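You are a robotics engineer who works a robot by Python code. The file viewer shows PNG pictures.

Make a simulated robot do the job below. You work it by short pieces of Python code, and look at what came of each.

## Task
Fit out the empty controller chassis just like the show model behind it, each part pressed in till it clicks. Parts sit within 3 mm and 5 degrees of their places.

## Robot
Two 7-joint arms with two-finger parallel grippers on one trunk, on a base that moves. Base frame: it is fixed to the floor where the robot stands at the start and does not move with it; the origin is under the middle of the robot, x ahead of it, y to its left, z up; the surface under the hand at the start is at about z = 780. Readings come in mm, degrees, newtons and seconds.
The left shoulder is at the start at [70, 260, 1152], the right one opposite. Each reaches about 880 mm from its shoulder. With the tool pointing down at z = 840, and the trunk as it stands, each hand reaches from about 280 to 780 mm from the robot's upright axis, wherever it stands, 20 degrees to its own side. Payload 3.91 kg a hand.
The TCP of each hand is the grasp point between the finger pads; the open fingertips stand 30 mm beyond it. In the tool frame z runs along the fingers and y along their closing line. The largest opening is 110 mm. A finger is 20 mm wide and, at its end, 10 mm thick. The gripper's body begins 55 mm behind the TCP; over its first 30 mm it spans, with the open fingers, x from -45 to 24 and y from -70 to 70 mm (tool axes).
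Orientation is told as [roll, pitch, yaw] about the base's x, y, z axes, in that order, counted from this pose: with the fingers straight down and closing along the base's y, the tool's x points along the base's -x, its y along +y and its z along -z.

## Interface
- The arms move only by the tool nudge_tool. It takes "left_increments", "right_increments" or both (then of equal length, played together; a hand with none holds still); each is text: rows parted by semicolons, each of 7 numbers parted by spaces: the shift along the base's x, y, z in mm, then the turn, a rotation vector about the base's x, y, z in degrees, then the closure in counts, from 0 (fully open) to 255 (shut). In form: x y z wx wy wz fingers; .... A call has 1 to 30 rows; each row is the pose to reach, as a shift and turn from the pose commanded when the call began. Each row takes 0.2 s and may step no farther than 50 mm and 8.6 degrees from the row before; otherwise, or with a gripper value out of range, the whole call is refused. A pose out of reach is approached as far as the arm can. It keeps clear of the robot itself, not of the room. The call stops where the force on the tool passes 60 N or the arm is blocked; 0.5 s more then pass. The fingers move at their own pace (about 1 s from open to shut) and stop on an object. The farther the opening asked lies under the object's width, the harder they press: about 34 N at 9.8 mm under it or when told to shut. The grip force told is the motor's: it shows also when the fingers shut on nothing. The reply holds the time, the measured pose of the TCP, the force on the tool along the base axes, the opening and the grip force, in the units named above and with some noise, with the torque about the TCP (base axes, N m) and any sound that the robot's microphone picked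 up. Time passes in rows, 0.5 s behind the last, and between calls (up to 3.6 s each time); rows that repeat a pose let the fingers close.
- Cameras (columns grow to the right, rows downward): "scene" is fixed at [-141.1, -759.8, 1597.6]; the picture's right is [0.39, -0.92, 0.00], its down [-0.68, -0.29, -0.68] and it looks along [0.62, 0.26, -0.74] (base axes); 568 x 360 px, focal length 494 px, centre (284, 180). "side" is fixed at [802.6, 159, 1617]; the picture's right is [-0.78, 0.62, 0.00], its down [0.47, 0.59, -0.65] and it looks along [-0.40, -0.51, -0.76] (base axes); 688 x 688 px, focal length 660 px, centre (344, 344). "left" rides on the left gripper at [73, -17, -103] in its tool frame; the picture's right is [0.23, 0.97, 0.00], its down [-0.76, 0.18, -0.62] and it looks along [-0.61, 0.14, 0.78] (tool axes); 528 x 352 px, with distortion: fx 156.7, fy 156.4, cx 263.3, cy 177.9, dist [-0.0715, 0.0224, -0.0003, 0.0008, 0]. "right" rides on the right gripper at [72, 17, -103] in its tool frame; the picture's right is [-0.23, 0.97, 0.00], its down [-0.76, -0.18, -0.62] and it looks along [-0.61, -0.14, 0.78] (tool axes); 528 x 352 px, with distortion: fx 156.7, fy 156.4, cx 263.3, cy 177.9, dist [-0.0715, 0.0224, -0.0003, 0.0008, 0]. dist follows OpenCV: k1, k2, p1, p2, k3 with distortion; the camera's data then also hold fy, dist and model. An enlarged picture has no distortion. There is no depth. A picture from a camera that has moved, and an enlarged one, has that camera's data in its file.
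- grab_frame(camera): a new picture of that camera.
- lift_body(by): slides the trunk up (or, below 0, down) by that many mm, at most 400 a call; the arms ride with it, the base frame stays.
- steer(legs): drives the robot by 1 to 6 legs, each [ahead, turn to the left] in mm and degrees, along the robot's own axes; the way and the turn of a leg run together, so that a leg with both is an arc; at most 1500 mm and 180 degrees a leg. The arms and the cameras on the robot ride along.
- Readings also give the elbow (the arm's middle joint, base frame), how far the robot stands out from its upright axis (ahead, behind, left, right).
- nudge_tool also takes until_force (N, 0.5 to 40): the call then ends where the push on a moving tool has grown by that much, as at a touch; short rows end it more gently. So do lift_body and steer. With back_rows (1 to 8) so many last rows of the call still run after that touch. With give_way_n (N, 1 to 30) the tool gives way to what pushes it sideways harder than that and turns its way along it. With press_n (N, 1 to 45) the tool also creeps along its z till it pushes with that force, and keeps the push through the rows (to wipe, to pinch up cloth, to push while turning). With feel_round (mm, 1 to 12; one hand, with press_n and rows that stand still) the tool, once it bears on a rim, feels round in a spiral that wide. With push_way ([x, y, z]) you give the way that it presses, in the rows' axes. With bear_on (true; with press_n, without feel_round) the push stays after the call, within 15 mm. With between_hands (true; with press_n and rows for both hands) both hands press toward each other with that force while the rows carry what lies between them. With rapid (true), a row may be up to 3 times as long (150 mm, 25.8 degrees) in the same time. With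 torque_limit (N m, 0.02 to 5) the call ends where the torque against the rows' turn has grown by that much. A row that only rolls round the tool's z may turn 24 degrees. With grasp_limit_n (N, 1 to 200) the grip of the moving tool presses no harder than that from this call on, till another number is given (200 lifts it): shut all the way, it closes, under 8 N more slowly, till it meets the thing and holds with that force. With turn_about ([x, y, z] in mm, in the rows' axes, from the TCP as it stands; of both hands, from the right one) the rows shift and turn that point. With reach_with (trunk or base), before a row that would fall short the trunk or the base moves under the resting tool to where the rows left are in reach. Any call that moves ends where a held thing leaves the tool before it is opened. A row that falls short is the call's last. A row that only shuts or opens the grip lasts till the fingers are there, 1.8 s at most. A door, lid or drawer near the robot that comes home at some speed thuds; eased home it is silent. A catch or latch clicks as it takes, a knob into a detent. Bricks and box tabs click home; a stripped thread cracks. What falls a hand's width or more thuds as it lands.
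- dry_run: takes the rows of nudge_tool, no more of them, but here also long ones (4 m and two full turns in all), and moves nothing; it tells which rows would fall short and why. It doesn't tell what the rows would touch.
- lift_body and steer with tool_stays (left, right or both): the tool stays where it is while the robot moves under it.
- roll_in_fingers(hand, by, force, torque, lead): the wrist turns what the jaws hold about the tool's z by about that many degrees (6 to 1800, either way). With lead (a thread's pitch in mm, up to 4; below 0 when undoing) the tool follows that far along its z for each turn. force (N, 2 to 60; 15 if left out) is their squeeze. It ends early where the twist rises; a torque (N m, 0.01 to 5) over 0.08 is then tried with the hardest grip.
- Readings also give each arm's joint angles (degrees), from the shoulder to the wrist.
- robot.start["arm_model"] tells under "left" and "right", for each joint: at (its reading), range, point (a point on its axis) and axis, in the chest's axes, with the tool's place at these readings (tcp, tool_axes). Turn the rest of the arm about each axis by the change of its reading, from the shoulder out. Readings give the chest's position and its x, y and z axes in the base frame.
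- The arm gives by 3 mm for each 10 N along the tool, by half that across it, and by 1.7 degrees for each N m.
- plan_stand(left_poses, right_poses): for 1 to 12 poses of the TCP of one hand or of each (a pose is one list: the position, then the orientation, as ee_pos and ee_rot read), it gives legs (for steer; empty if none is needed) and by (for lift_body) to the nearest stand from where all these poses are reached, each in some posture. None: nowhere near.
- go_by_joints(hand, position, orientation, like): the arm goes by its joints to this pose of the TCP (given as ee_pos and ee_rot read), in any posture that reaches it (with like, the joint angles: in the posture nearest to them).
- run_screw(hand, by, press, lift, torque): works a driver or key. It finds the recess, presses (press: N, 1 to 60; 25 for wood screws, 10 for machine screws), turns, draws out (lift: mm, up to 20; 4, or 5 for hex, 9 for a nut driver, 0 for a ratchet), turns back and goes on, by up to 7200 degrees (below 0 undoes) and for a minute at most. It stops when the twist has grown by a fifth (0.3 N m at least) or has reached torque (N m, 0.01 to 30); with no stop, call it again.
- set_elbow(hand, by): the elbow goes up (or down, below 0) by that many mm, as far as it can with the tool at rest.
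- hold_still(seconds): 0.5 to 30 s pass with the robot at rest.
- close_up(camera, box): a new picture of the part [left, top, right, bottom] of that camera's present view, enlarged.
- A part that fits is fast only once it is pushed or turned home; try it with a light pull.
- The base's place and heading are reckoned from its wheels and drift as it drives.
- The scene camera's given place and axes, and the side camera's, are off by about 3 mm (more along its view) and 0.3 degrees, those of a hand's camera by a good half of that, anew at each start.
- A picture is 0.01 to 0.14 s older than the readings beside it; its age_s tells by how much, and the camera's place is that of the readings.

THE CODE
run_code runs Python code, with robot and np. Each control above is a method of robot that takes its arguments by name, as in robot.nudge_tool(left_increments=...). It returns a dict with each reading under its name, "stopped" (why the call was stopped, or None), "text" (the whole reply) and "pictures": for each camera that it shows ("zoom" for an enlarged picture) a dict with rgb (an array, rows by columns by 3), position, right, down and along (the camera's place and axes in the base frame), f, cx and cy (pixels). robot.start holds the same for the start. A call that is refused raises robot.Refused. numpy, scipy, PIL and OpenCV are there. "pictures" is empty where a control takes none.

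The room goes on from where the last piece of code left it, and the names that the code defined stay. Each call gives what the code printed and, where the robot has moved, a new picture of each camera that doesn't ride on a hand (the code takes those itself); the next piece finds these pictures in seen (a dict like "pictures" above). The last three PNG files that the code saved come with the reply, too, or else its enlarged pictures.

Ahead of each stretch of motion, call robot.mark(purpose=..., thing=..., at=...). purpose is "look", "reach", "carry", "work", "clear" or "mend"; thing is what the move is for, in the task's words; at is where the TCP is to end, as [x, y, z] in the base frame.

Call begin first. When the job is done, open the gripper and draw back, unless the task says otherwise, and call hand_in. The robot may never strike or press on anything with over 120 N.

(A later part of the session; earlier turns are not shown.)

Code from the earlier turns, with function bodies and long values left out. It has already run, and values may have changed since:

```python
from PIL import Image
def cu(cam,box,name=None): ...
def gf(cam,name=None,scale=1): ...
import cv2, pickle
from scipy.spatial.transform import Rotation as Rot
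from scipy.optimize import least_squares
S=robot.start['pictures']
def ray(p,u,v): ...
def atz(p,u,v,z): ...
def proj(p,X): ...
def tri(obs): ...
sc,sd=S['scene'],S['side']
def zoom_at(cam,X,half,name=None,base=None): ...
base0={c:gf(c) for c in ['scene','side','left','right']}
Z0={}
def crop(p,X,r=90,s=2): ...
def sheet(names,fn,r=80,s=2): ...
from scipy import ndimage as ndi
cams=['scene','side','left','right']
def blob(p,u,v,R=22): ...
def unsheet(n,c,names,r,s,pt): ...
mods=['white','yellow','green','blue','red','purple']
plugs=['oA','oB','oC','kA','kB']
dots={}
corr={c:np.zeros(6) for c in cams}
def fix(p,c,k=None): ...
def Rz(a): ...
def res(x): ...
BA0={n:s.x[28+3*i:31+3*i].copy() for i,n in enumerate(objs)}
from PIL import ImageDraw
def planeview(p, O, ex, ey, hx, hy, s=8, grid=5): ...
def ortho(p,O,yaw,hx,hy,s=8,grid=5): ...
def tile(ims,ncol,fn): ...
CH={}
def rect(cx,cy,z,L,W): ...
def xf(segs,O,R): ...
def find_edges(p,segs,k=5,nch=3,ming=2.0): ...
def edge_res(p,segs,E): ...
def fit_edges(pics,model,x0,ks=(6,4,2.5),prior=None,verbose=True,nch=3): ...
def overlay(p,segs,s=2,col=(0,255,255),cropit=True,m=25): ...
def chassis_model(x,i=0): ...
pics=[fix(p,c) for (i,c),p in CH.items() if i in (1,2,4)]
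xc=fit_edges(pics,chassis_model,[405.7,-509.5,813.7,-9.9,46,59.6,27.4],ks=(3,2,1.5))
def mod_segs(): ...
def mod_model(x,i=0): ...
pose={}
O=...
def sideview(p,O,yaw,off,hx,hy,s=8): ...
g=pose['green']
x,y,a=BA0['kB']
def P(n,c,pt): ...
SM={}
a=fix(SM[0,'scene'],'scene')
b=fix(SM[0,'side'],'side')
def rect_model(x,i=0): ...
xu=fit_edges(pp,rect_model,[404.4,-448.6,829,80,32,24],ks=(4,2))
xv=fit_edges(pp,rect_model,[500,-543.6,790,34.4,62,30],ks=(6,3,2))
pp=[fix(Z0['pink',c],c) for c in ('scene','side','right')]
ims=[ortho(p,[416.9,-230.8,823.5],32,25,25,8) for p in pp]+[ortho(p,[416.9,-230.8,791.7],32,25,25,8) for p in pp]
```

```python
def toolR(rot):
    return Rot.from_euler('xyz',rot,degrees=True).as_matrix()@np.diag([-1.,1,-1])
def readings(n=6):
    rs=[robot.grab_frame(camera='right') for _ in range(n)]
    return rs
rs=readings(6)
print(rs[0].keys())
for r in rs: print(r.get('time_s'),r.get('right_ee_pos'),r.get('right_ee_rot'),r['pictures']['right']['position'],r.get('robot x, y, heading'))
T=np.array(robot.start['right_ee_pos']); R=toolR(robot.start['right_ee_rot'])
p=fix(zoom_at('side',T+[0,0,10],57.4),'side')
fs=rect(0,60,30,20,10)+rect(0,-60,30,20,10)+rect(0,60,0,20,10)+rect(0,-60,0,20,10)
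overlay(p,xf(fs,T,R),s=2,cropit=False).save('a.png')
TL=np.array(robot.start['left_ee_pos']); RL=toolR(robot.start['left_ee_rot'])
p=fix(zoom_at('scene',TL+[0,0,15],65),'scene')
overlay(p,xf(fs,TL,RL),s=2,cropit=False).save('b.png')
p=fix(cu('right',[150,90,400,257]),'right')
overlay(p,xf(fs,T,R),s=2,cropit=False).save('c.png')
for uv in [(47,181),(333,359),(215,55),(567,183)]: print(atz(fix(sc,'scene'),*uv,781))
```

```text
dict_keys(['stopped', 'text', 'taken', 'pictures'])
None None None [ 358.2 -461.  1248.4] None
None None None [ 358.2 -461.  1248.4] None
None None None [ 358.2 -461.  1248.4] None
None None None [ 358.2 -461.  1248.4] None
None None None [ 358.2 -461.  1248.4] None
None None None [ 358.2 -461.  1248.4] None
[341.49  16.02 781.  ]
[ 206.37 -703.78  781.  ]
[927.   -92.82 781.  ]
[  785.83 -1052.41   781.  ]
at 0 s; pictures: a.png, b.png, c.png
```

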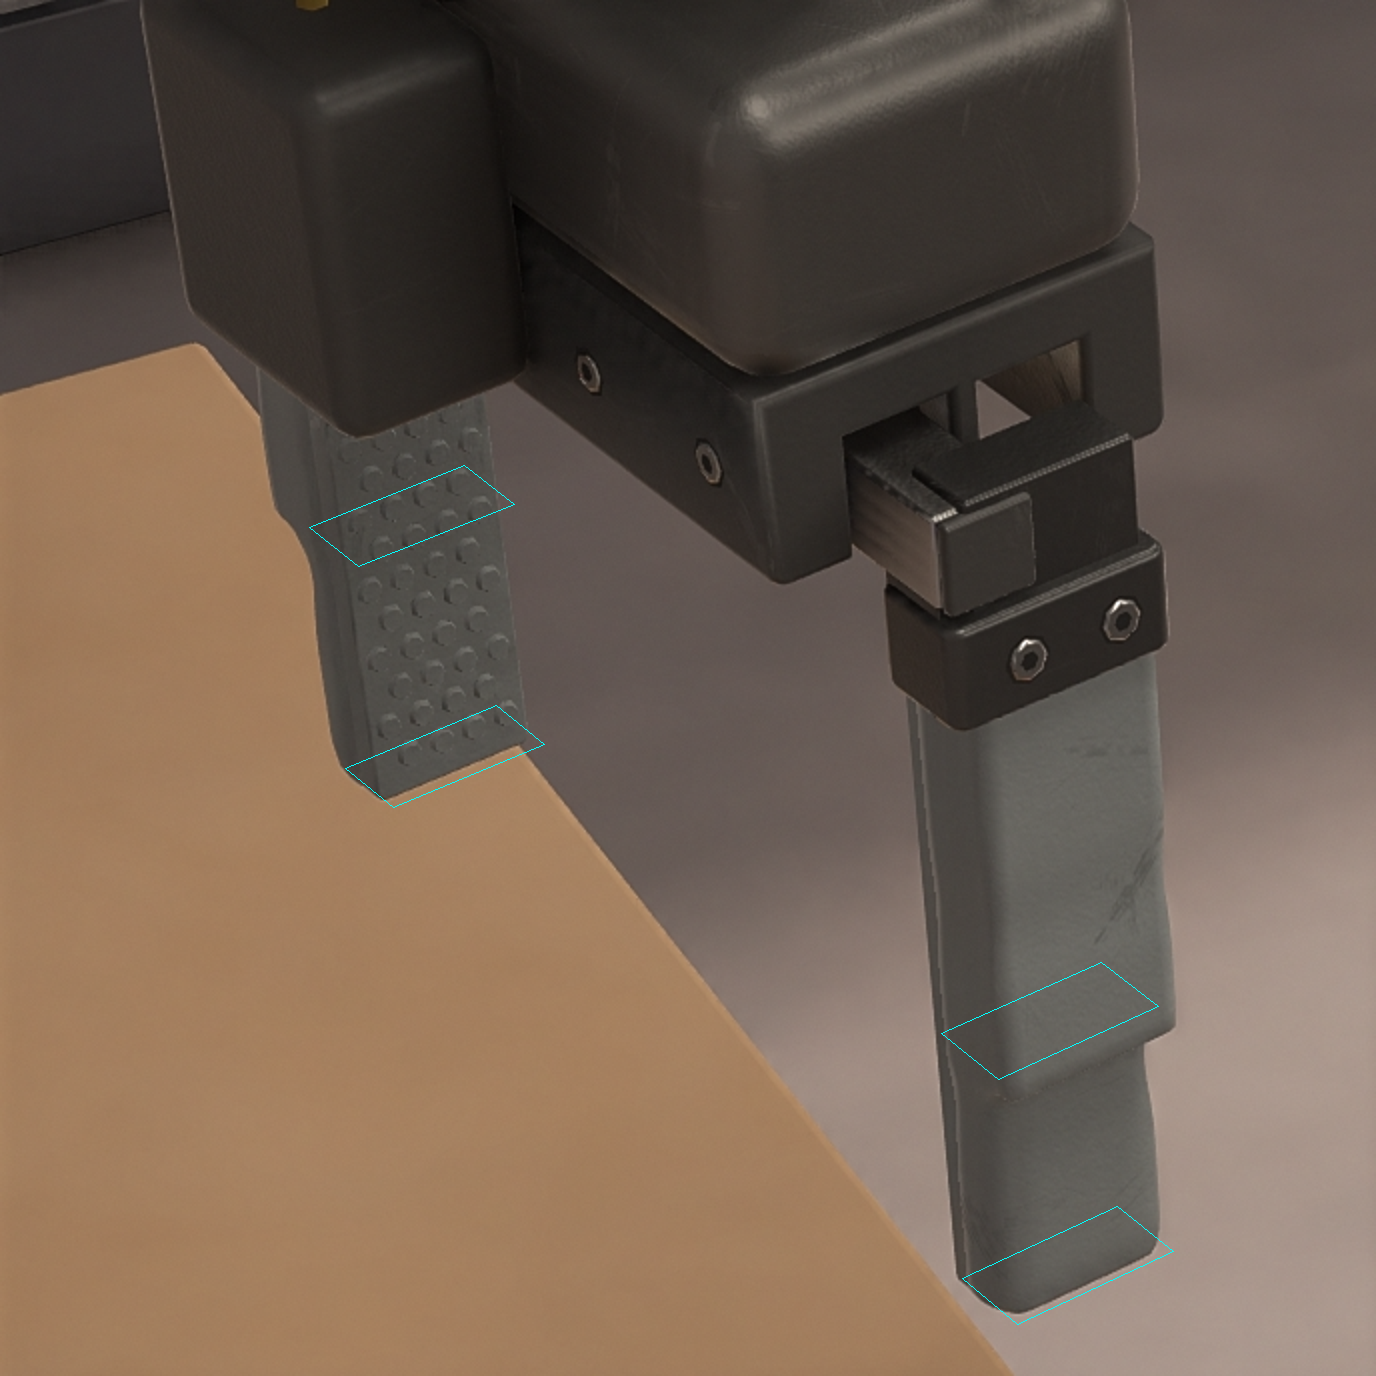

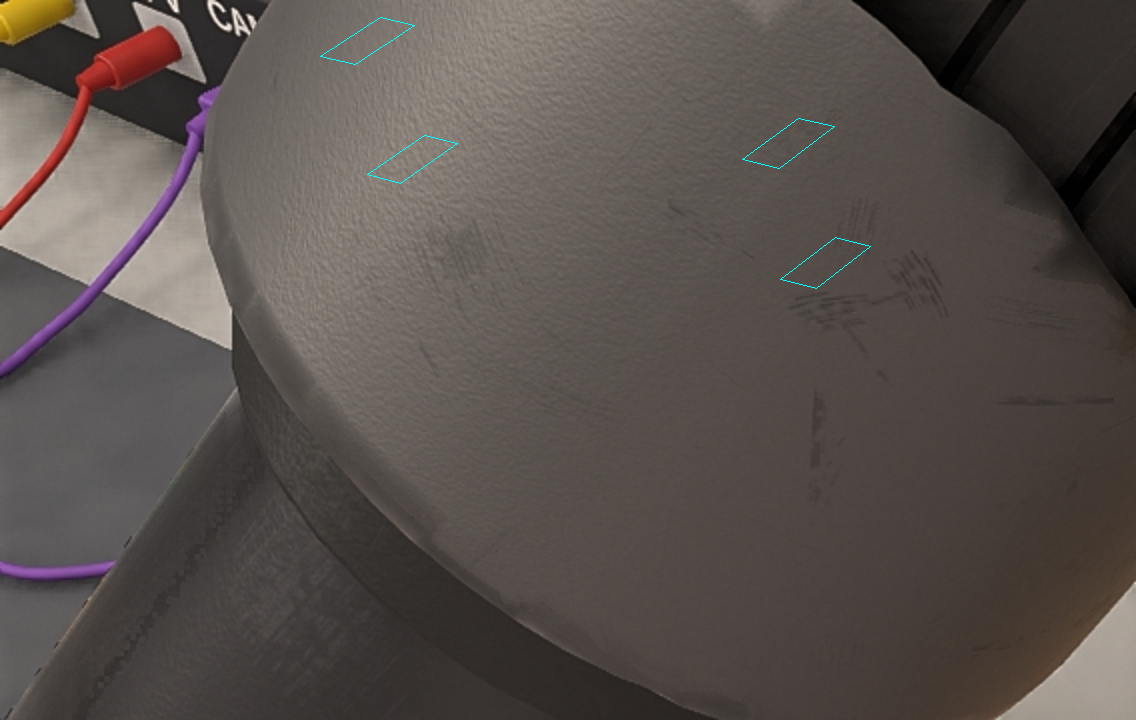

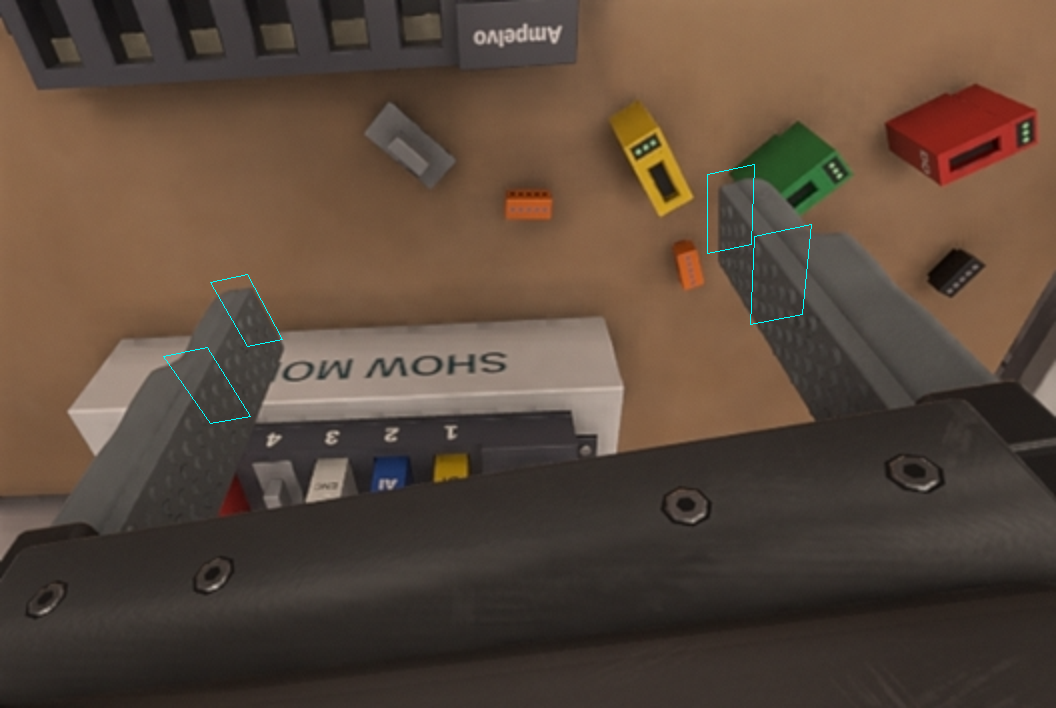

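```python
from scipy.interpolate import CubicSpline
last=robot.start
def cnt(w): return int(np.clip(round(255*(1-w/110)),0,255))
def cur(h='right'): return np.array(last[h+'_ee_pos'],float), np.array(last[h+'_ee_rot'],float)
def fmt(rows): return '; '.join(' '.join(f'{v:.2f}' for v in r[:6])+f' {int(r[6])}' for r in rows)
def slot(k): return xc[:3]+Rz(xc[3])@[0,-(k-1)*46,0]
def dry(poses,y0):
    P,_=cur(); rows=[]; yp=y0; pp=P
    for X,yw in poses:
        n=int(np.ceil(max(abs(yw-yp),1)/100))
        for j in range(1,n+1):
            q=pp+(np.array(X)-pp)*j/n; a=yp+(yw-yp)*j/n-y0
            rows.append([*(q-P),0,0,a,150])
        yp=yw; pp=np.array(X,float)
    print(robot.dry_run(right_increments=fmt(rows))['text'])
def at(n,z): 
    q=pose[n] if n in pose else BA0[n]; return [q[0],q[1],z]
def sl(k,z): return [*slot(k)[:2],z]
dry([(at('yellow',848),21),(sl(1,855),170),(at('red',848),107),(sl(5,855),-10),(at('white',848),42),(sl(3,855),170)],0)
dry([(at('yellow',848),21),(sl(1,855),170),(at('blue',848),82),(sl(2,855),170),(at('green',848),124),(sl(6,855),-10),([500,-544,822],35),(sl(4,847),-10)],0)
dry([(sl(1,885),170),(at('kB',820),143),(sl(6,885),170),(at('kA',820),196),(sl(2,885),170),(at('oA',820),207),(sl(5,885),170)],0)
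print(robot.dry_run(left_increments='-40 230 0 0 0 0 0')['text'])
b=fix(sd,'side')
for uv in [(143,395),(62,433),(72,221)]: print(atz(b,*uv,881))
print(atz(b,161,436,781))
```

```text
right hand would fall short: row 4, 5 (row 4: joint 1, 2 at its end (1 is at the shoulder); short by 144.0 mm and 25.0 degrees; another posture of the arm reaches the last pose; with reach_with the robot looks for a place from which the rows are in reach)
right hand would fall short: row 4, 5, 6, 7 (row 4: joint 1, 2 at its end (1 is at the shoulder); short by 169.0 mm and 39.0 degrees; another posture of the arm reaches the last pose; with reach_with the robot looks for a place from which the rows are in reach)
right hand would fall short: row 3, 4, 5, 6 (row 3: joint 1, 2 at its end (1 is at the shoulder); short by 256.0 mm and 15.0 degrees; another posture of the arm reaches the last pose; with reach_with the robot looks for a place from which the rows are in reach)
every row is in reach
[ 686.92 -429.61  881.  ]
[ 798.86 -440.02  881.  ]
[ 609.39 -843.96  881.  ]
[ 685.18 -425.19  781.  ]
at 0 s; pictures: scene, side
```

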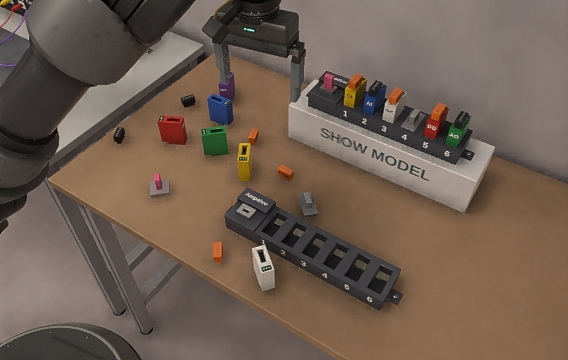

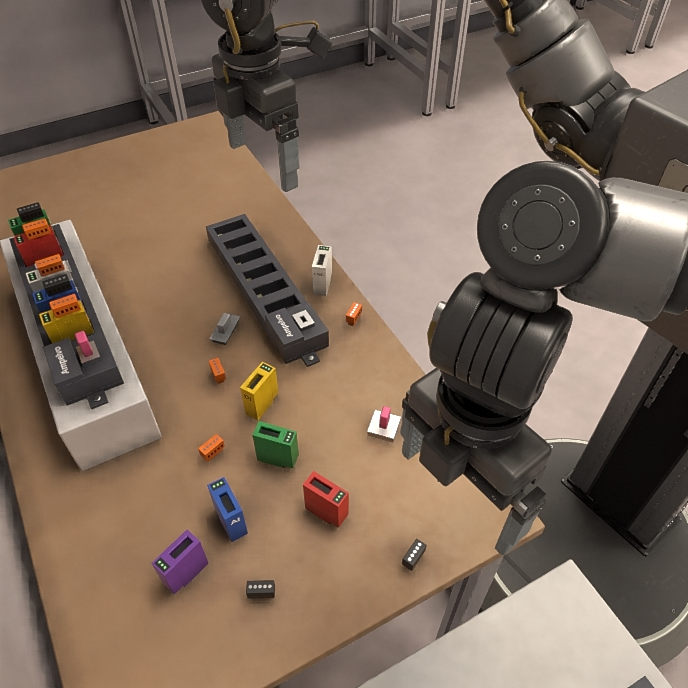

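```python
AM=robot.start['arm_model']
def fk(q,h='right',chest=None):
    m=AM[h]; R=np.eye(3); t=np.zeros(3); pts=[]
    for i in range(7):
        a=np.array(m['axis'][i]); a=a/np.linalg.norm(a); p=np.array(m['point'][i])
        pts.append(R@p+t)
        Ri=Rot.from_rotvec(a*np.radians(q[i]-m['at'][i])).as_matrix()
        t=R@(p-Ri@p)+t; R=R@Ri
    c=np.array(robot.start['chest position'] if chest is None else chest)
    return R@np.array(m['tcp'])+t+c, R@np.array(m['tool_axes']).T, np.array(pts)+c
lim=np.array(AM['right']['range'])
def ik(X,yaw,q0,h='right',chest=None,w=1.0):
    Rt=toolR([0,0,yaw]); mid=lim.mean(1); hr=(lim[:,1]-lim[:,0])/2
    def f(q):
        p,R,_=fk(q,h,chest); return np.r_[p-X,np.degrees(Rot.from_matrix(R@Rt.T).as_rotvec())*5,w*((q-mid)/hr)**4]
    s=least_squares(f,np.clip(q0,lim[:,0]+.1,lim[:,1]-.1),bounds=(lim[:,0],lim[:,1]),max_nfev=80)
    return s.x,np.linalg.norm(s.fun[:6])
keys=[('yellow',at('yellow',848),21),('s1',sl(1,855),170),('red',at('red',848),107),('s5',sl(5,855),-10),('white',at('white',848),42),('blue',at('blue',848),82),('green',at('green',848),124),('s6',sl(6,855),-10),('s6',sl(6,855),170),('kB',at('kB',820),143),('kA',at('kA',820),196),('kA',at('kA',820),16),('oA',at('oA',820),27),('oC',at('oC',820),8),('pink',[417,-231,830],32)]
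seeds={'A':robot.start['right_joint angles'],'B':[120,30,-110,70,-60,50,50],'C':[90,40,-60,80,60,-50,0],'D':[60,60,60,80,-40,60,0],'E':[120,30,110,70,60,40,0]}
for n,X,yw in keys:
    print(n,yw)
    for k,q0 in seeds.items():
        q,e=ik(np.array(X),yw,np.array(q0,float))
        if e<3: print('   ',k,q.round(0),round(e,1),'elbow',fk(q)[2][3].round(0))
```

```text
yellow 21
    A [-66. 143.  35.  97. -48.  14. 125.] 0.0 elbow [ 366. -475. 1255.]
    B [ 102.   45. -121.   94.  -68.    7.  117.] 0.0 elbow [ 354. -507. 1198.]
    E [109. -10. 134.  97.  48.  14. 164.] 0.0 elbow [ 434. -216. 1256.]
s1 170
    A [-45. 123.  11. 112. -46.   7. -38.] 0.0 elbow [ 240. -575. 1277.]
    B [ 110.   73. -123.  110.  -75.    1.  -44.] 0.0 elbow [ 205. -613. 1183.]
    D [-45. 123.  11. 112. -46.   7. -38.] 0.0 elbow [ 240. -575. 1277.]
    E [106.   3. 118. 112.  58.   5. -13.] 0.0 elbow [ 436. -309. 1242.]
red 107
    B [ 101.   18. -120.   89.  -64.   11.   53.] 0.0 elbow [ 435. -351. 1207.]
s5 -10
    A [-37. 113.  -3.  85. -49.  22. 110.] 0.0 elbow [ 183. -609. 1248.]
    B [ 108.   82. -119.   77.  -80.    5.   95.] 0.0 elbow [ 150. -630. 1162.]
    E [117.  35. 128.  86.  37.  25. 154.] 0.0 elbow [ 343. -496. 1270.]
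white 42
    A [-19. 111. -14. 125. -50.  -2.  83.] 0.0 elbow [ 143. -614. 1265.]
    B [-19. 111. -14. 125. -51.  -2.  83.] 0.0 elbow [ 141. -616. 1262.]
    D [107.  14. 115. 125.  57.  -2.  94.] 0.0 elbow [ 420. -376. 1244.]
    E [107.  14. 115. 125.  57.  -2.  94.] 0.0 elbow [ 420. -376. 1244.]
blue 82
    B [  96.   11. -125.   48.  -68.   26.   48.] 0.0 elbow [ 447. -308. 1173.]
    C [  50.   -1.   -1.   65.    0. -115.  -81.] 0.3 elbow [ 383. -253.  935.]
    E [ 98. -13. 132.  52.  62.  30. 145.] 0.0 elbow [ 444. -195. 1185.]
green 124
    B [ 101.   31. -120.   89.  -66.   10.   23.] 0.0 elbow [ 405. -432. 1203.]
    C [ 101.   31. -120.   89.  -66.   10.   23.] 0.0 elbow [ 405. -432. 1203.]
    E [108. -20. 135.  91.  51.  16.  76.] 0.0 elbow [ 422. -148. 1244.]
s6 -10
    A [-41. 113.  -5.  75. -46.  28. 104.] 0.0 elbow [ 190. -608. 1241.]
    B [ 107.   81. -120.   65.  -79.    8.   84.] 0.0 elbow [ 160. -628. 1162.]
    E [118.  42. 130.  77.  34.  32. 152.] 0.0 elbow [ 313. -531. 1259.]
s6 170
    A [-41. 114.  -7.  75. -44.  29. -74.] 0.0 elbow [ 193. -606. 1245.]
    B [ 107.   81. -120.   65.  -79.    8.  -96.] 0.0 elbow [ 160. -628. 1162.]
    D [-41. 114.  -7.  75. -44.  29. -74.] 0.0 elbow [ 193. -606. 1245.]
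    E [106.  38. 117.  72.  58.  23. -14.] 0.0 elbow [ 345. -513. 1218.]
kB 143
    B [  91.   -9. -147.   28.  -55.   48.    0.] 0.0 elbow [ 442. -183. 1129.]
    C [ 70. -17.  -1.  16.  61. -84. 172.] 0.0 elbow [ 423. -151. 1059.]
    D [  91.   -9. -147.   28.  -55.   48.    0.] 0.0 elbow [ 442. -183. 1129.]
    E [ 89. -12. 146.  24.  58.  49. 100.] 0.0 elbow [ 445. -200. 1119.]
kA 196
    B [  97.    4. -117.   89.  -63.    8.  -20.] 0.0 elbow [ 449. -256. 1187.]
    D [  97.    4. -117.   89.  -63.    8.  -20.] 0.0 elbow [ 449. -256. 1187.]
kA 16
    B [  95.    5. -113.   89.  -68.    5.  158.] 0.0 elbow [ 450. -262. 1172.]
oA 27
    A [-51. 123.   9. 135. -42. -14. 119.] 0.0 elbow [ 252. -574. 1261.]
    B [  99.   75. -120.  135.  -73.  -13.  120.] 0.0 elbow [ 195. -618. 1157.]
    D [102.  -0. 123. 135.  58. -13. 116.] 0.0 elbow [ 445. -283. 1212.]
    E [102.  -0. 123. 135.  58. -13. 116.] 0.0 elbow [ 445. -283. 1212.]
oC 8
    B [  94.   27. -119.   59.  -67.   17.  116.] 0.0 elbow [ 419. -410. 1161.]
pink 32
    B [ 100.   33. -120.  125.  -65.   -6.  147.] 0.0 elbow [ 401. -441. 1197.]
at 0 s; pictures: none, as the robot has not moved
```

```python
qB,e=ik(np.array(at('yellow',915)),21,np.array(seeds['B'],float)); print(qB,e)
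q0=np.array(robot.start['right_joint angles'])
for t in np.linspace(0,1,9):
    p,R,pts=fk(q0+(qB-q0)*t); print(round(t,2),p.round(0),R[:,2],pts[3].round(0))
```

```text
[ 113.48   44.12 -125.37   97.14  -69.61   14.26  119.37] 0.002410261966967455
0.0 [ 431. -477. 1145.] [ 0. -0. -1.] [ 178. -502. 1423.]
0.12 [ 379. -566. 1118.] [ 0.11  0.11 -0.99] [ 101. -562. 1379.]
0.25 [ 344. -602. 1049.] [ 0.17  0.25 -0.95] [  56. -606. 1305.]
0.38 [ 344. -587.  966.] [ 0.19  0.39 -0.9 ] [  55. -632. 1223.]
0.5 [ 374. -532.  899.] [ 0.14  0.51 -0.85] [  95. -638. 1155.]
0.62 [ 416. -461.  861.] [ 0.05  0.55 -0.83] [ 164. -626. 1120.]
0.75 [ 457. -400.  853.] [-0.05  0.48 -0.88] [ 241. -598. 1126.]
0.88 [ 495. -370.  869.] [-0.07  0.29 -0.95] [ 307. -556. 1173.]
1.0 [ 535. -381.  915.] [ 0.  0. -1.] [ 343. -504. 1251.]
at 0 s; pictures: none, as the robot has not moved
```

```python
tgt=np.array([520,-395,1010.])
qB,e=ik(tgt,18,np.array(seeds['B'],float)); print(qB,e)
zs=[fk(q0+(qB-q0)*t)[0].round(0) for t in np.linspace(0,1,9)]; print(zs)
def show(r,h='right'):
    print('t',r.get('time_s'),'pos',r[h+'_ee_pos'],'rot',r[h+'_ee_rot'],'F',r[h+'_ft_force'],'M',r[h+'_moment'],'w',r[h+'_width'],'gf',r[h+'_finger_force'],'q',r[h+'_joint angles'],'stopped',r['stopped'])
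if min(z[2] for z in zs)>925:
    robot.mark(purpose='reach',thing='yellow DI module',at=[535,-381,846])
    last=robot.go_by_joints(hand='right',position=tgt.tolist(),orientation=[0,0,18],like=qB.tolist())
    print(last['text'])
```

```text
[ 129.41   43.81 -132.24   99.62  -72.86   24.81  121.18] 0.003210798804791327
[array([ 431., -477., 1145.]), array([ 373., -564., 1124.]), array([ 338., -594., 1058.]), array([ 343., -571.,  983.]), array([ 379., -511.,  929.]), array([ 423., -440.,  908.]), array([ 461., -386.,  916.]), array([ 493., -369.,  947.]), array([ 520., -395., 1010.])]
at 0 s; pictures: none, as the robot has not moved
```

```python
tgt=np.array([520,-395,1040.])
qB,e=ik(tgt,18,np.array(seeds['B'],float)); print(qB,e)
zs=[fk(q0+(qB-q0)*t)[0].round(0) for t in np.linspace(0,1,9)]; print(zs)
if min(z[2] for z in zs)>915:
    robot.mark(purpose='reach',thing='yellow DI module',at=[535,-381,846])
    last=robot.go_by_joints(hand='right',position=tgt.tolist(),orientation=[0,0,18],like=qB.tolist())
    print(last['text'])
```

```text
[ 133.62   42.13 -134.28   98.37  -73.67   28.75  120.01] 0.003607747518628473
[array([ 431., -477., 1145.]), array([ 372., -564., 1125.]), array([ 337., -592., 1060.]), array([ 346., -566.,  986.]), array([ 384., -504.,  936.]), array([ 429., -432.,  920.]), array([ 466., -379.,  933.]), array([ 497., -365.,  970.]), array([ 520., -395., 1040.])]
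time_s: 5.9
left_ee_pos: [542.8, -2.1, 1094.6]
left_ee_rot: [0.0, 0.0, 0.0]
left_ft_force: [-0.4, -0.5, -0.1]
left_moment: [-0.01, -0.04, -0.04]
left_width: 109.9
left_finger_force: 0.1
left_joint angles: [122.8, -6.0, -107.0, 69.0, -83.7, 37.6, 162.1]
left_elbow: [388.0, 190.3, 1348.5]
right_ee_pos: [519.6, -395.8, 1039.9]
right_ee_rot: [0.1, 0.0, 18.1]
right_ft_force: [-0.4, -0.4, 0.3]
right_moment: [0.0, 0.04, 0.01]
right_width: 110.0
right_finger_force: 0.0
right_joint angles: [132.8, 42.6, -132.7, 98.2, -74.7, 28.2, 119.8]
right_elbow: [299.5, -500.2, 1340.4]
trunk travel left (down, up): [-662.0, 278.0]
robot x, y, heading: [2.6, -3.6, -0.2]
stands out: [594.0, 284.0, 323.0, 583.0]
chest position: [1.2, 1.1, 1151.8]
chest axes: [[1.0, 0.0, -0.0001], [0.0, 1.0, 0.0001], [0.0001, -0.0001, 1.0]]
at 6 s; pictures: scene, side
```

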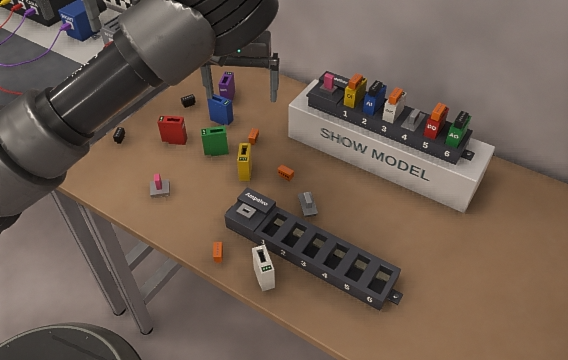

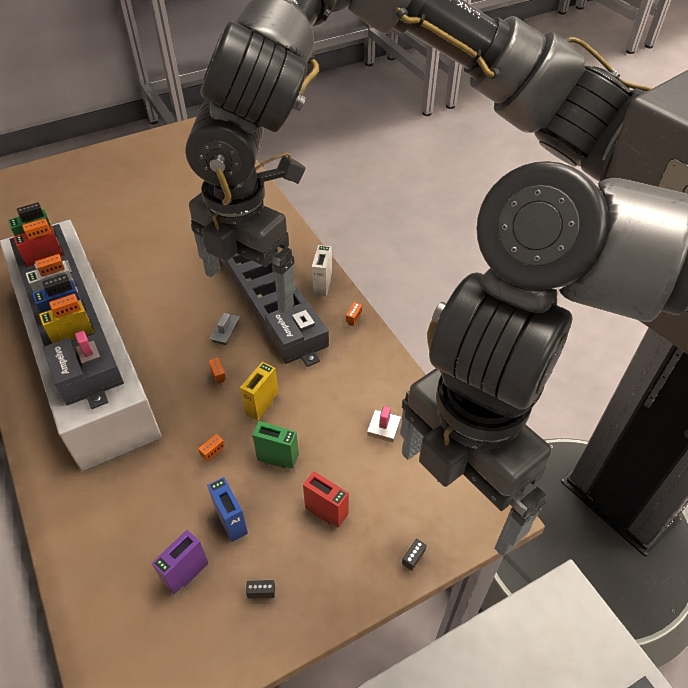

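```python
for n in plugs: pose[n]=np.array([BA0[n][0],BA0[n][1],806.2,BA0[n][2]])
pose['cover']=np.array([xv[0],xv[1],810.5,xv[3]])
pose['pink']=np.array([416.9,-230.8,823.5,32.5])
def box(O,R,lo,hi): return (np.array(O,float),R,np.array(lo,float),np.array(hi,float))
def hidden(C,P,boxes):
    P=np.atleast_2d(P); h=np.zeros(len(P),bool)
    for O,R,lo,hi in boxes:
        c=(C-O)@R; q=(P-O)@R; d=q-c; d[np.abs(d)<1e-9]=1e-9
        t0=(lo-c)/d; t1=(hi-c)/d
        tn=np.minimum(t0,t1).max(1); tf=np.maximum(t0,t1).min(1)
        L=np.linalg.norm(d,axis=1)
        h|=(np.minimum(tf,1)-np.maximum(tn,0))*L>0.8
    return h
def part_boxes(n,O,R,m=0):
    if n in mods: return [box(O,R,[-28-m,-12-m,-67-m],[28+m,12+m,m])]
    if n in plugs: return [box(O,R,[-17-m,-8-m,-18-m],[17+m,8+m,m]),box(O,R,[-13.5-m,-4.5-m,-25.5-m],[13.5+m,4.5+m,0])]
    if n=='cover': return [box(O,R,[-15-m,-6-m,-20],[15+m,6+m,m]),box(O,R,[-31-m,-15-m,-22-m],[31+m,15+m,-20+m]),box(O,R,[-28-m,-12-m,-30-m],[28+m,12+m,-22])]
    return [box(O,R,[-10-m,-6-m,-31-m],[10+m,6+m,m]),box(O,R,[-6-m,-2.5-m,-42-m],[6+m,2.5+m,0])]
def grip_boxes():
    T,r=cur(); R=toolR(r); w=last['right_width']/2
    return [box(T,R,[-13,w-2,-60],[13,w+17,33]),box(T,R,[-13,-w-17,-60],[13,-w+2,33]),box(T,R,[-47,-62,-140],[26,62,-53])]
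def scene_boxes(skip=(),m=0):
    b=[]
    for n,q in pose.items():
        if n not in skip: b+=part_boxes(n,q[:3],Rz(q[3]),m)
    b.append(box(xc[:3],Rz(xc[3]),[-40,23,-30],[40,96,6])); b.append(box(xc[:3],Rz(xc[3]),[4,23,-30],[40,96,15]))
    return b
def split(segs,L=12):
    o=[]
    for a,b in segs:
        k=max(1,int(round(np.linalg.norm(b-a)/L)))
        o+=[(a+(b-a)*i/k,a+(b-a)*(i+1)/k) for i in range(k)]
    return o
def vis_mask(p,segs,boxes):
    A=np.array([s[0] for s in segs]);B=np.array([s[1] for s in segs]); C=p['position']
    H,W=p['rgb'].shape[:2]; M=(A+B)/2; uv=proj(p,M)
    inside=((M-C)@p['along']>10)&(uv[:,0]>0)&(uv[:,0]<W)&(uv[:,1]>0)&(uv[:,1]<H)
    return inside&~(hidden(C,.88*A+.12*B,boxes)|hidden(C,M,boxes)|hidden(C,.12*A+.88*B,boxes))
filled=set(); held=None
def world_segs(skip=()):
    s=[]
    for k in range(1,7):
        if k not in filled: s+=xf(rect(0,0,-1.5,56.7,24.7),slot(k),Rz(xc[3]))
    s+=rect_model(xu)
    for n in mods[:5]:
        if n not in skip: s+=mod_model(pose[n])
    return split(s)
def hand_pics(boxes=([60,0,280,147],[248,0,468,147],[60,90,280,237],[248,90,468,237])):
    return [cu('right',b) for b in boxes]
def locate(raw,k0=None,extra_boxes=(),skip=(),ks=(8,4,2),fn=None,segs=None):
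    k0=corr['right'] if k0 is None else k0
    W=world_segs(skip) if segs is None else segs
    bx=grip_boxes()+scene_boxes(skip)+list(extra_boxes); k=np.array(k0,float)
    for kk in ks:
        ps=[fix(p,'right',k) for p in raw]
        V=[[s for s,m in zip(W,vis_mask(p,W,bx)) if m] for p in ps]
        Es=[find_edges(p,v,kk,1) for p,v in zip(ps,V)]
        f=lambda x: np.concatenate([edge_res(fix(p,'right',x),v,E)/.4 for p,v,E in zip(raw,V,Es)]+[(x-k0)/[2,2,2,.3,.3,.3]])
        s=least_squares(f,k,loss='cauchy' if kk<5 else 'soft_l1',f_scale=1.5); k=s.x
    print(' cam',k,'+-',np.sqrt(np.diag(np.linalg.inv(s.jac.T@s.jac))),'n',[len(E) for E in Es],'med',round(float(np.median(abs(s.fun))*.4),2))
    if fn: tile([overlay(fix(p,'right',k),v,s=1,cropit=False) for p,v in zip(raw,V)],2,fn)
    return k
# inner slot edge check in the stored fixed views
def inner_model(x,i=0):
    s=[]
    for k in range(1,7): s+=xf(rect(0,0,x[0],x[1],x[2]),slot(k),Rz(xc[3]))
    return s
fit_edges(pics,inner_model,[-1.5,56.7,24.7],ks=(2,1.5))
LOG=[]
raw=hand_pics(); k=locate(raw,fn='a.png'); LOG.append((cur(),{a:b for a,b in raw[0].items() if a!='rgb'},k))
T,r=cur(); print((raw[0]['position']-T)@toolR(r), (S['right']['position']-robot.start['right_ee_pos'])@toolR(robot.start['right_ee_rot']))
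```

```text
fit [-1.53 56.65 24.64] +- [0.02 0.02 0.03] n [31, 48, 35, 42, 67, 53, 26, 47, 39] med 0.09
 cam [-0.72  0.61 -0.37 -0.11  0.16  0.02] +- [0.3  0.43 0.26 0.09 0.05 0.03] n [54, 37, 17, 54] med 0.14
[  73.03   17.84 -103.17] [  71.67   17.43 -104.6 ]
at 6 s; pictures: a.png
```

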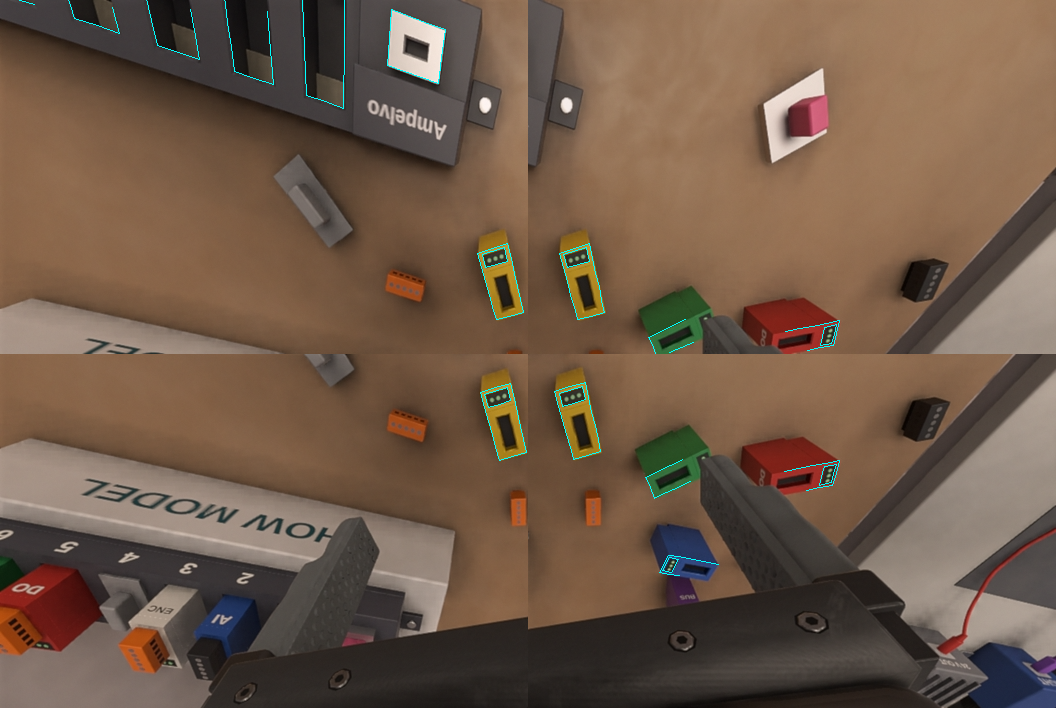

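```python
yawc=18.0; gc=0
def sstep(t): t=np.clip(t,0,1); return t*t*(3-2*t)
def curve(pts,r=35):
    pts=[np.array(p,float) for p in pts]; out=[pts[0]]
    for i in range(1,len(pts)-1):
        a,b,c=pts[i-1],pts[i],pts[i+1]
        la,lc=np.linalg.norm(a-b),np.linalg.norm(c-b)
        ra=min(r,la*(.7 if i==1 else .5)); rc=min(r,lc*(.7 if i==len(pts)-2 else .5))
        A=b+(a-b)/la*ra; C=b+(c-b)/lc*rc
        for t in np.linspace(0,1,20): out.append((1-t)**2*A+2*t*(1-t)*b+t*t*C)
    out.append(pts[-1]); out=np.array(out)
    s=np.r_[0,np.cumsum(np.linalg.norm(np.diff(out,axis=0),axis=1))]
    ss=np.linspace(0,s[-1],400)
    return np.stack([np.interp(ss,s,out[:,i]) for i in range(3)],1),ss
def plan(pts,dyaw=0,g0=None,g1=None,s_in=0,s_out=0,vmax=42,wmax=8.3,r=35):
    # pts: shifts from the present commanded pose; turn and finger change happen between s_in and end-s_out
    g0=gc if g0 is None else g0; g1=g0 if g1 is None else g1
    P,ss=curve([[0,0,0]]+list(pts),r); L=ss[-1]
    u=np.clip((ss-s_in)/max(L-s_in-s_out,1e-6),0,1); u=ndi.gaussian_filter1d(u,4,mode='nearest'); u=(u-u[0])/(u[-1]-u[0])
    Y=dyaw*u
    v=np.minimum(vmax,np.sqrt(6**2+2*16*np.minimum(ss,L-ss)))
    dt=np.maximum(np.diff(ss)/v[1:],np.abs(np.diff(Y))/wmax); t=np.r_[0,np.cumsum(dt)]
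    n=max(1,int(np.ceil(t[-1]))); tt=np.arange(1,n+1)/n*t[-1]
    rows=np.stack([np.interp(tt,t,P[:,i]) for i in range(3)]+[0*tt,0*tt,np.interp(tt,t,Y),np.round(g0+(g1-g0)*np.clip(np.interp(tt,t,u)*2.5,0,1))],1)
    return rows
def send(rows,left=None,quiet=False,**kw):
    global last,yawc,gc
    a=dict(right_increments=fmt(rows))
    if left is not None: a['left_increments']=fmt(left)
    last=robot.nudge_tool(**a,**kw); gc=int(rows[-1][6])
    m=last['right_ee_rot'][2]; y=yawc+rows[-1][5]; yawc=y+((m-y+180)%360-180)
    if not quiet: show(last)
    ex=[l for l in last['text'].split('\n') if not l.startswith(('left_','right_','time_s','trunk','robot x','stands','chest'))]
    if ex: print('   >>',' | '.join(ex))
    return last
rows=plan([np.array(at('yellow',930))-cur()[0],np.array(at('yellow',890))-cur()[0]],pose['yellow'][3]-180-18.05,g1=cnt(46)); print(rows)
send(rows)
raw=hand_pics(); k=locate(raw,fn='a.png'); LOG.append((cur(),{a:b for a,b in raw[0].items() if a!='rgb'},k))
T,r=cur(); print((raw[0]['position']-T)@toolR(r))
def finger_segs():
    T,r=cur(); w=last['right_width']/2
    return xf(rect(0,w+5,30,20,10)+rect(0,-w-5,30,20,10),T,toolR(r))
tile([overlay(fix(zoom_at(c,T-[0,0,30],h,base=base0[c]),c),finger_segs(),s=2,m=70) for c,h in [('scene',47.4),('side',57.4)]],2,'b.png')
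```

```text
[[   1.8     1.71  -12.59    0.      0.      0.24   30.  ]
 [   5.52    5.26  -38.59    0.      0.      0.75   95.  ]
 [  10.8    10.29  -75.59    0.      0.      1.48  148.  ]
 [  14.79   14.09 -112.48    0.      0.      2.2   148.  ]
 [  15.71   14.97 -138.      0.      0.      2.69  148.  ]
 [  15.71   14.97 -149.9     0.      0.      2.91  148.  ]]
t 7.5 pos [534.9, -380.6, 889.6] rot [0.0, 0.1, 21.1] F [-0.3, -0.7, 0.1] M [0.03, -0.02, 0.02] w 45.8 gf 0.0 q [110.7, 43.6, -126.4, 96.8, -66.7, 12.3, 119.8] stopped None
   >> right joints allow a turn about the tool's z of: [50.0, -290.0]
 cam [-0.32  0.13 -3.33 -0.18 -0.19  0.03] +- [0.39 0.75 0.55 0.25 0.13 0.06] n [2, 1, 4, 20] med 0.16
[  72.49   18.15 -102.97]
at 8 s; pictures: scene, side, a.png, b.png
```

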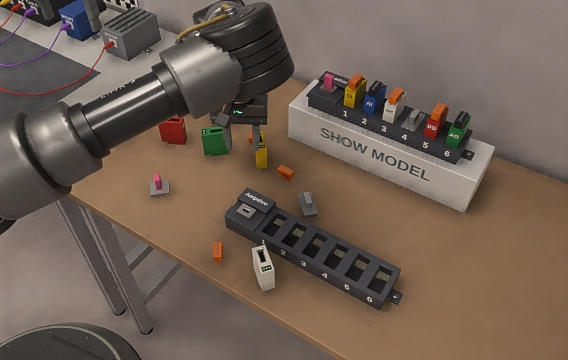

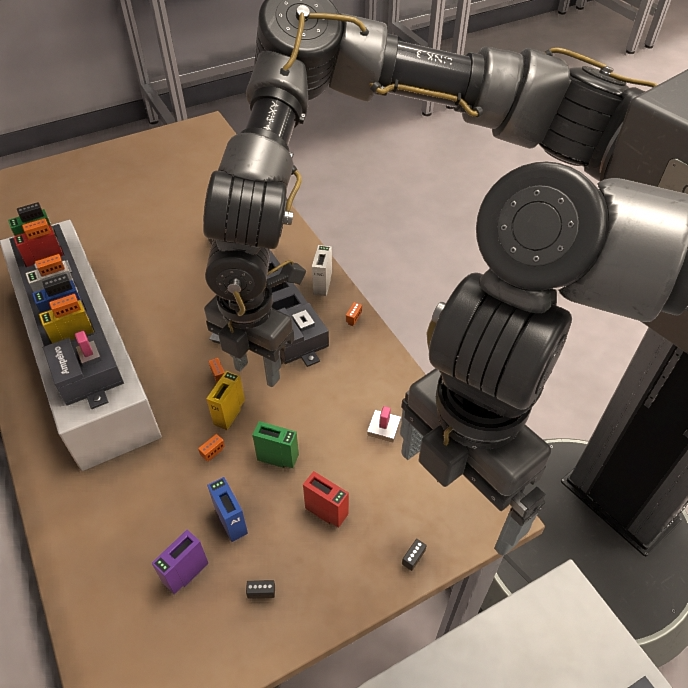

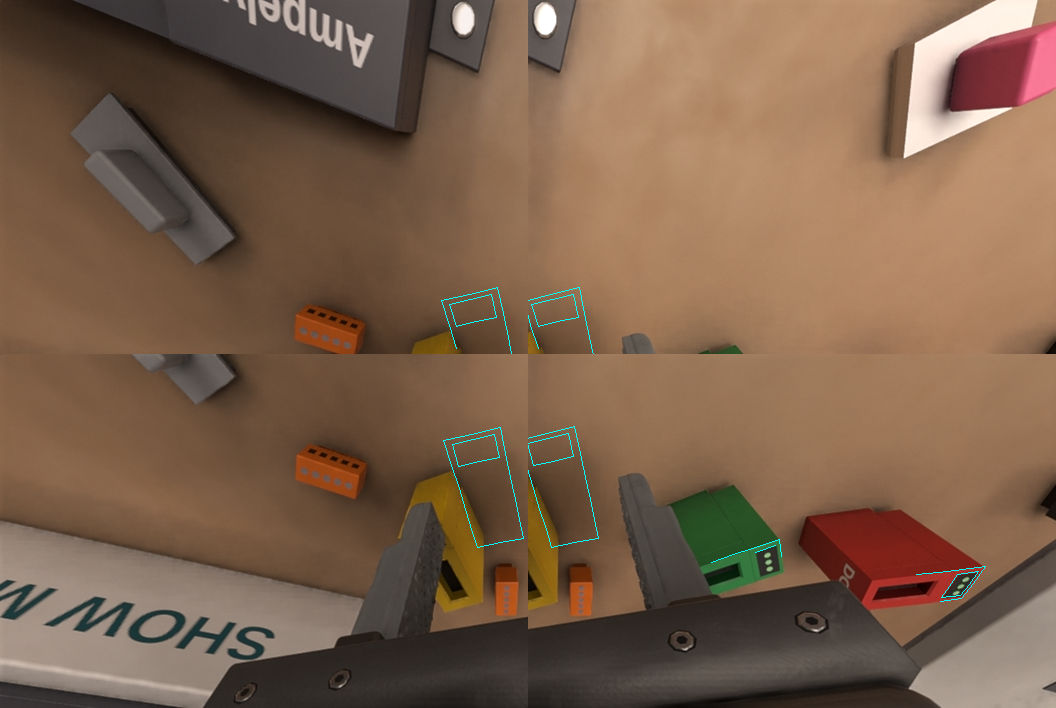

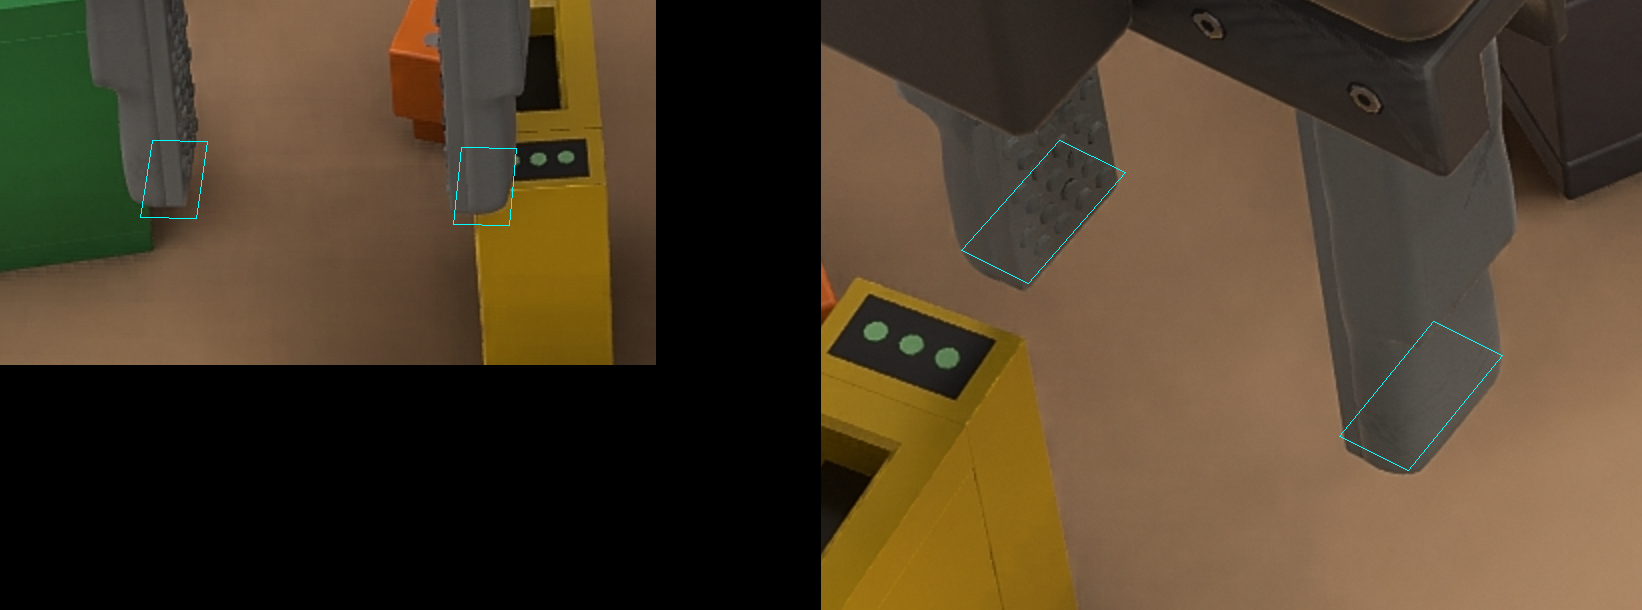

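```python
HALF={'scene':47.4,'side':57.4,'right':44,'left':44}
def fz(c,X,half=None): return fix(zoom_at(c,np.array(X,float),half or HALF[c],base=base0[c] if c in('scene','side') else None),c)
X=atz(fix(sd,'side'),225,386,848.2); print(X)
p=fz('side',X)
def find_leds(p,X,z,rad=45):
    im=p['rgb'].astype(int); m=(im[...,1]>150)&(im[...,1]>im[...,0]+20)&(im[...,1]>im[...,2]+30)&(im[...,0]>105)
    lab,n=ndi.label(m); out=[]
    for i in range(1,n+1):
        yy,xx=np.nonzero(lab==i)
        if 20<len(xx)<400:
            Q=atz(p,xx.mean(),yy.mean(),z)
            if np.linalg.norm(Q[:2]-X[:2])<rad: out.append(Q)
    return np.array(out)
L=find_leds(p,X,848.8); print(L)
d=L[-1]-L[0]; a=np.degrees(np.arctan2(d[1],d[0]))+90
if Rz(a)[:,0]@(L.mean(0)-X)<0: a+=180
O=L.mean(0)-Rz(a)[:,0]*21
pp=[p,fz('scene',X)]
pose['yellow']=fit_edges(pp,mod_model,[O[0],O[1],848.17,a],ks=(4,2.5),prior=np.array([5,5,.05,5]))
ims=[overlay(q,mod_model(pose['yellow']),s=1) for q in pp]
for n in ['green','blue','red','white']: ims.append(overlay(fz('side',pose[n][:3]),mod_model(pose[n]),s=1))
tile(ims,3,'a.png')
```

```text
[ 581.12 -396.59  848.2 ]
[]
Traceback (most recent call last):
  File "code23", line 16, in <module>
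    d=L[-1]-L[0]; a=np.degrees(np.arctan2(d[1],d[0]))+90
      ~^^^^
IndexError: index -1 is out of bounds for axis 0 with size 0
at 8 s; pictures: 126_zoom.png
```

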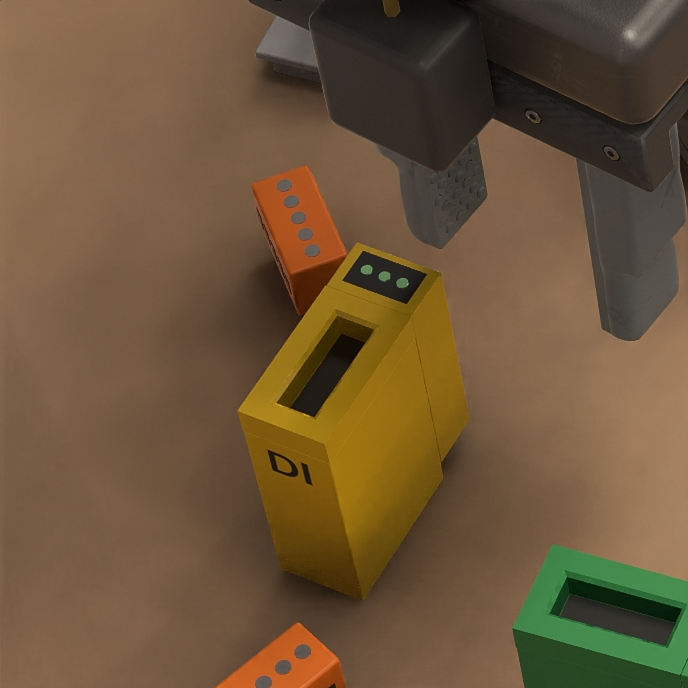

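```python
C=np.array([atz(p,u,v,848.2) for u,v in [(357,243),(441,272),(326,446),(238,412)]])
O=C.mean(0); d=C[:2].mean(0)-C[2:].mean(0); a=np.degrees(np.arctan2(d[1],d[0]))%360; print(O,a)
pp=[p,fz('scene',X)]
pose['yellow']=fit_edges(pp,mod_model,[O[0],O[1],848.17,a],ks=(4,2.5),prior=np.array([5,5,.05,5]))
ims=[overlay(q,mod_model(pose['yellow']),s=1) for q in pp]
for n in ['green','blue','red','white']: ims.append(overlay(fz('side',pose[n][:3]),mod_model(pose[n]),s=1))
def plug_model(x,i=0): return xf(rect(0,0,0,34,16),np.array(x[:3]),Rz(x[3]))
for n in plugs: ims.append(overlay(fz('side',pose[n][:3]),plug_model(pose[n]),s=1))
tile(ims,4,'a.png')
```

```text
[ 583.87 -396.94  848.2 ] 208.2901649479046
  fit [ 583.88 -397.41  848.22  207.77] +- [0.04 0.04 0.04 0.12] n [24, 18] med 0.19
at 8 s; pictures: a.png
```

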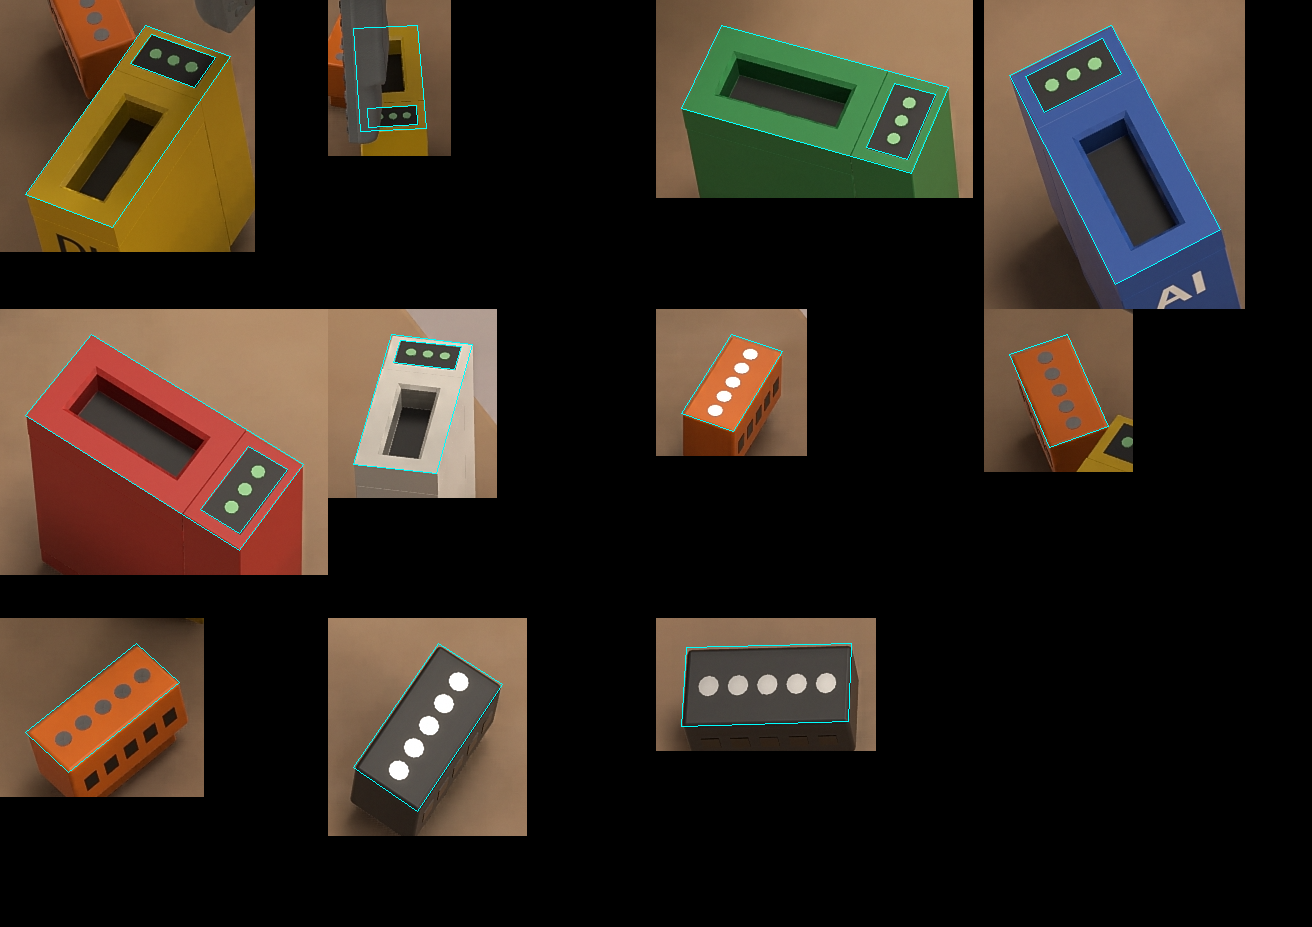

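```python
off=np.array([1.4,1.8,0.])   # seen minus reported TCP
robot.mark(purpose='reach',thing='yellow DI module',at=[583,-399,846])
send(plan([np.array(at('yellow',887))-off-cur()[0]],pose['yellow'][3]-180-yawc))
T,r=cur()
ims=[overlay(fz(c,T-[0,0,30]),finger_segs()+mod_model(pose['yellow']),s=2,m=40) for c in ('scene','side')]
p=cu('right',[170,80,330,187]); ims.append(overlay(fix(p,'right',LOG[0][2]),finger_segs()+mod_model(pose['yellow']),s=2,m=40))
tile(ims,2,'a.png'); print((p['position']-T)@toolR(r))
```

```text
t 8.7 pos [583.0, -398.8, 887.5] rot [-0.1, 0.2, 27.8] F [-0.2, 0.2, -0.1] M [-0.01, 0.0, 0.02] w 45.8 gf 0.1 q [107.4, 39.1, -125.9, 81.1, -67.8, 16.9, 103.3] stopped None
   >> right joints allow a turn about the tool's z of: [70.0, -280.0]
[  72.18   17.34 -103.18]
at 9 s; pictures: scene, side, a.png
```

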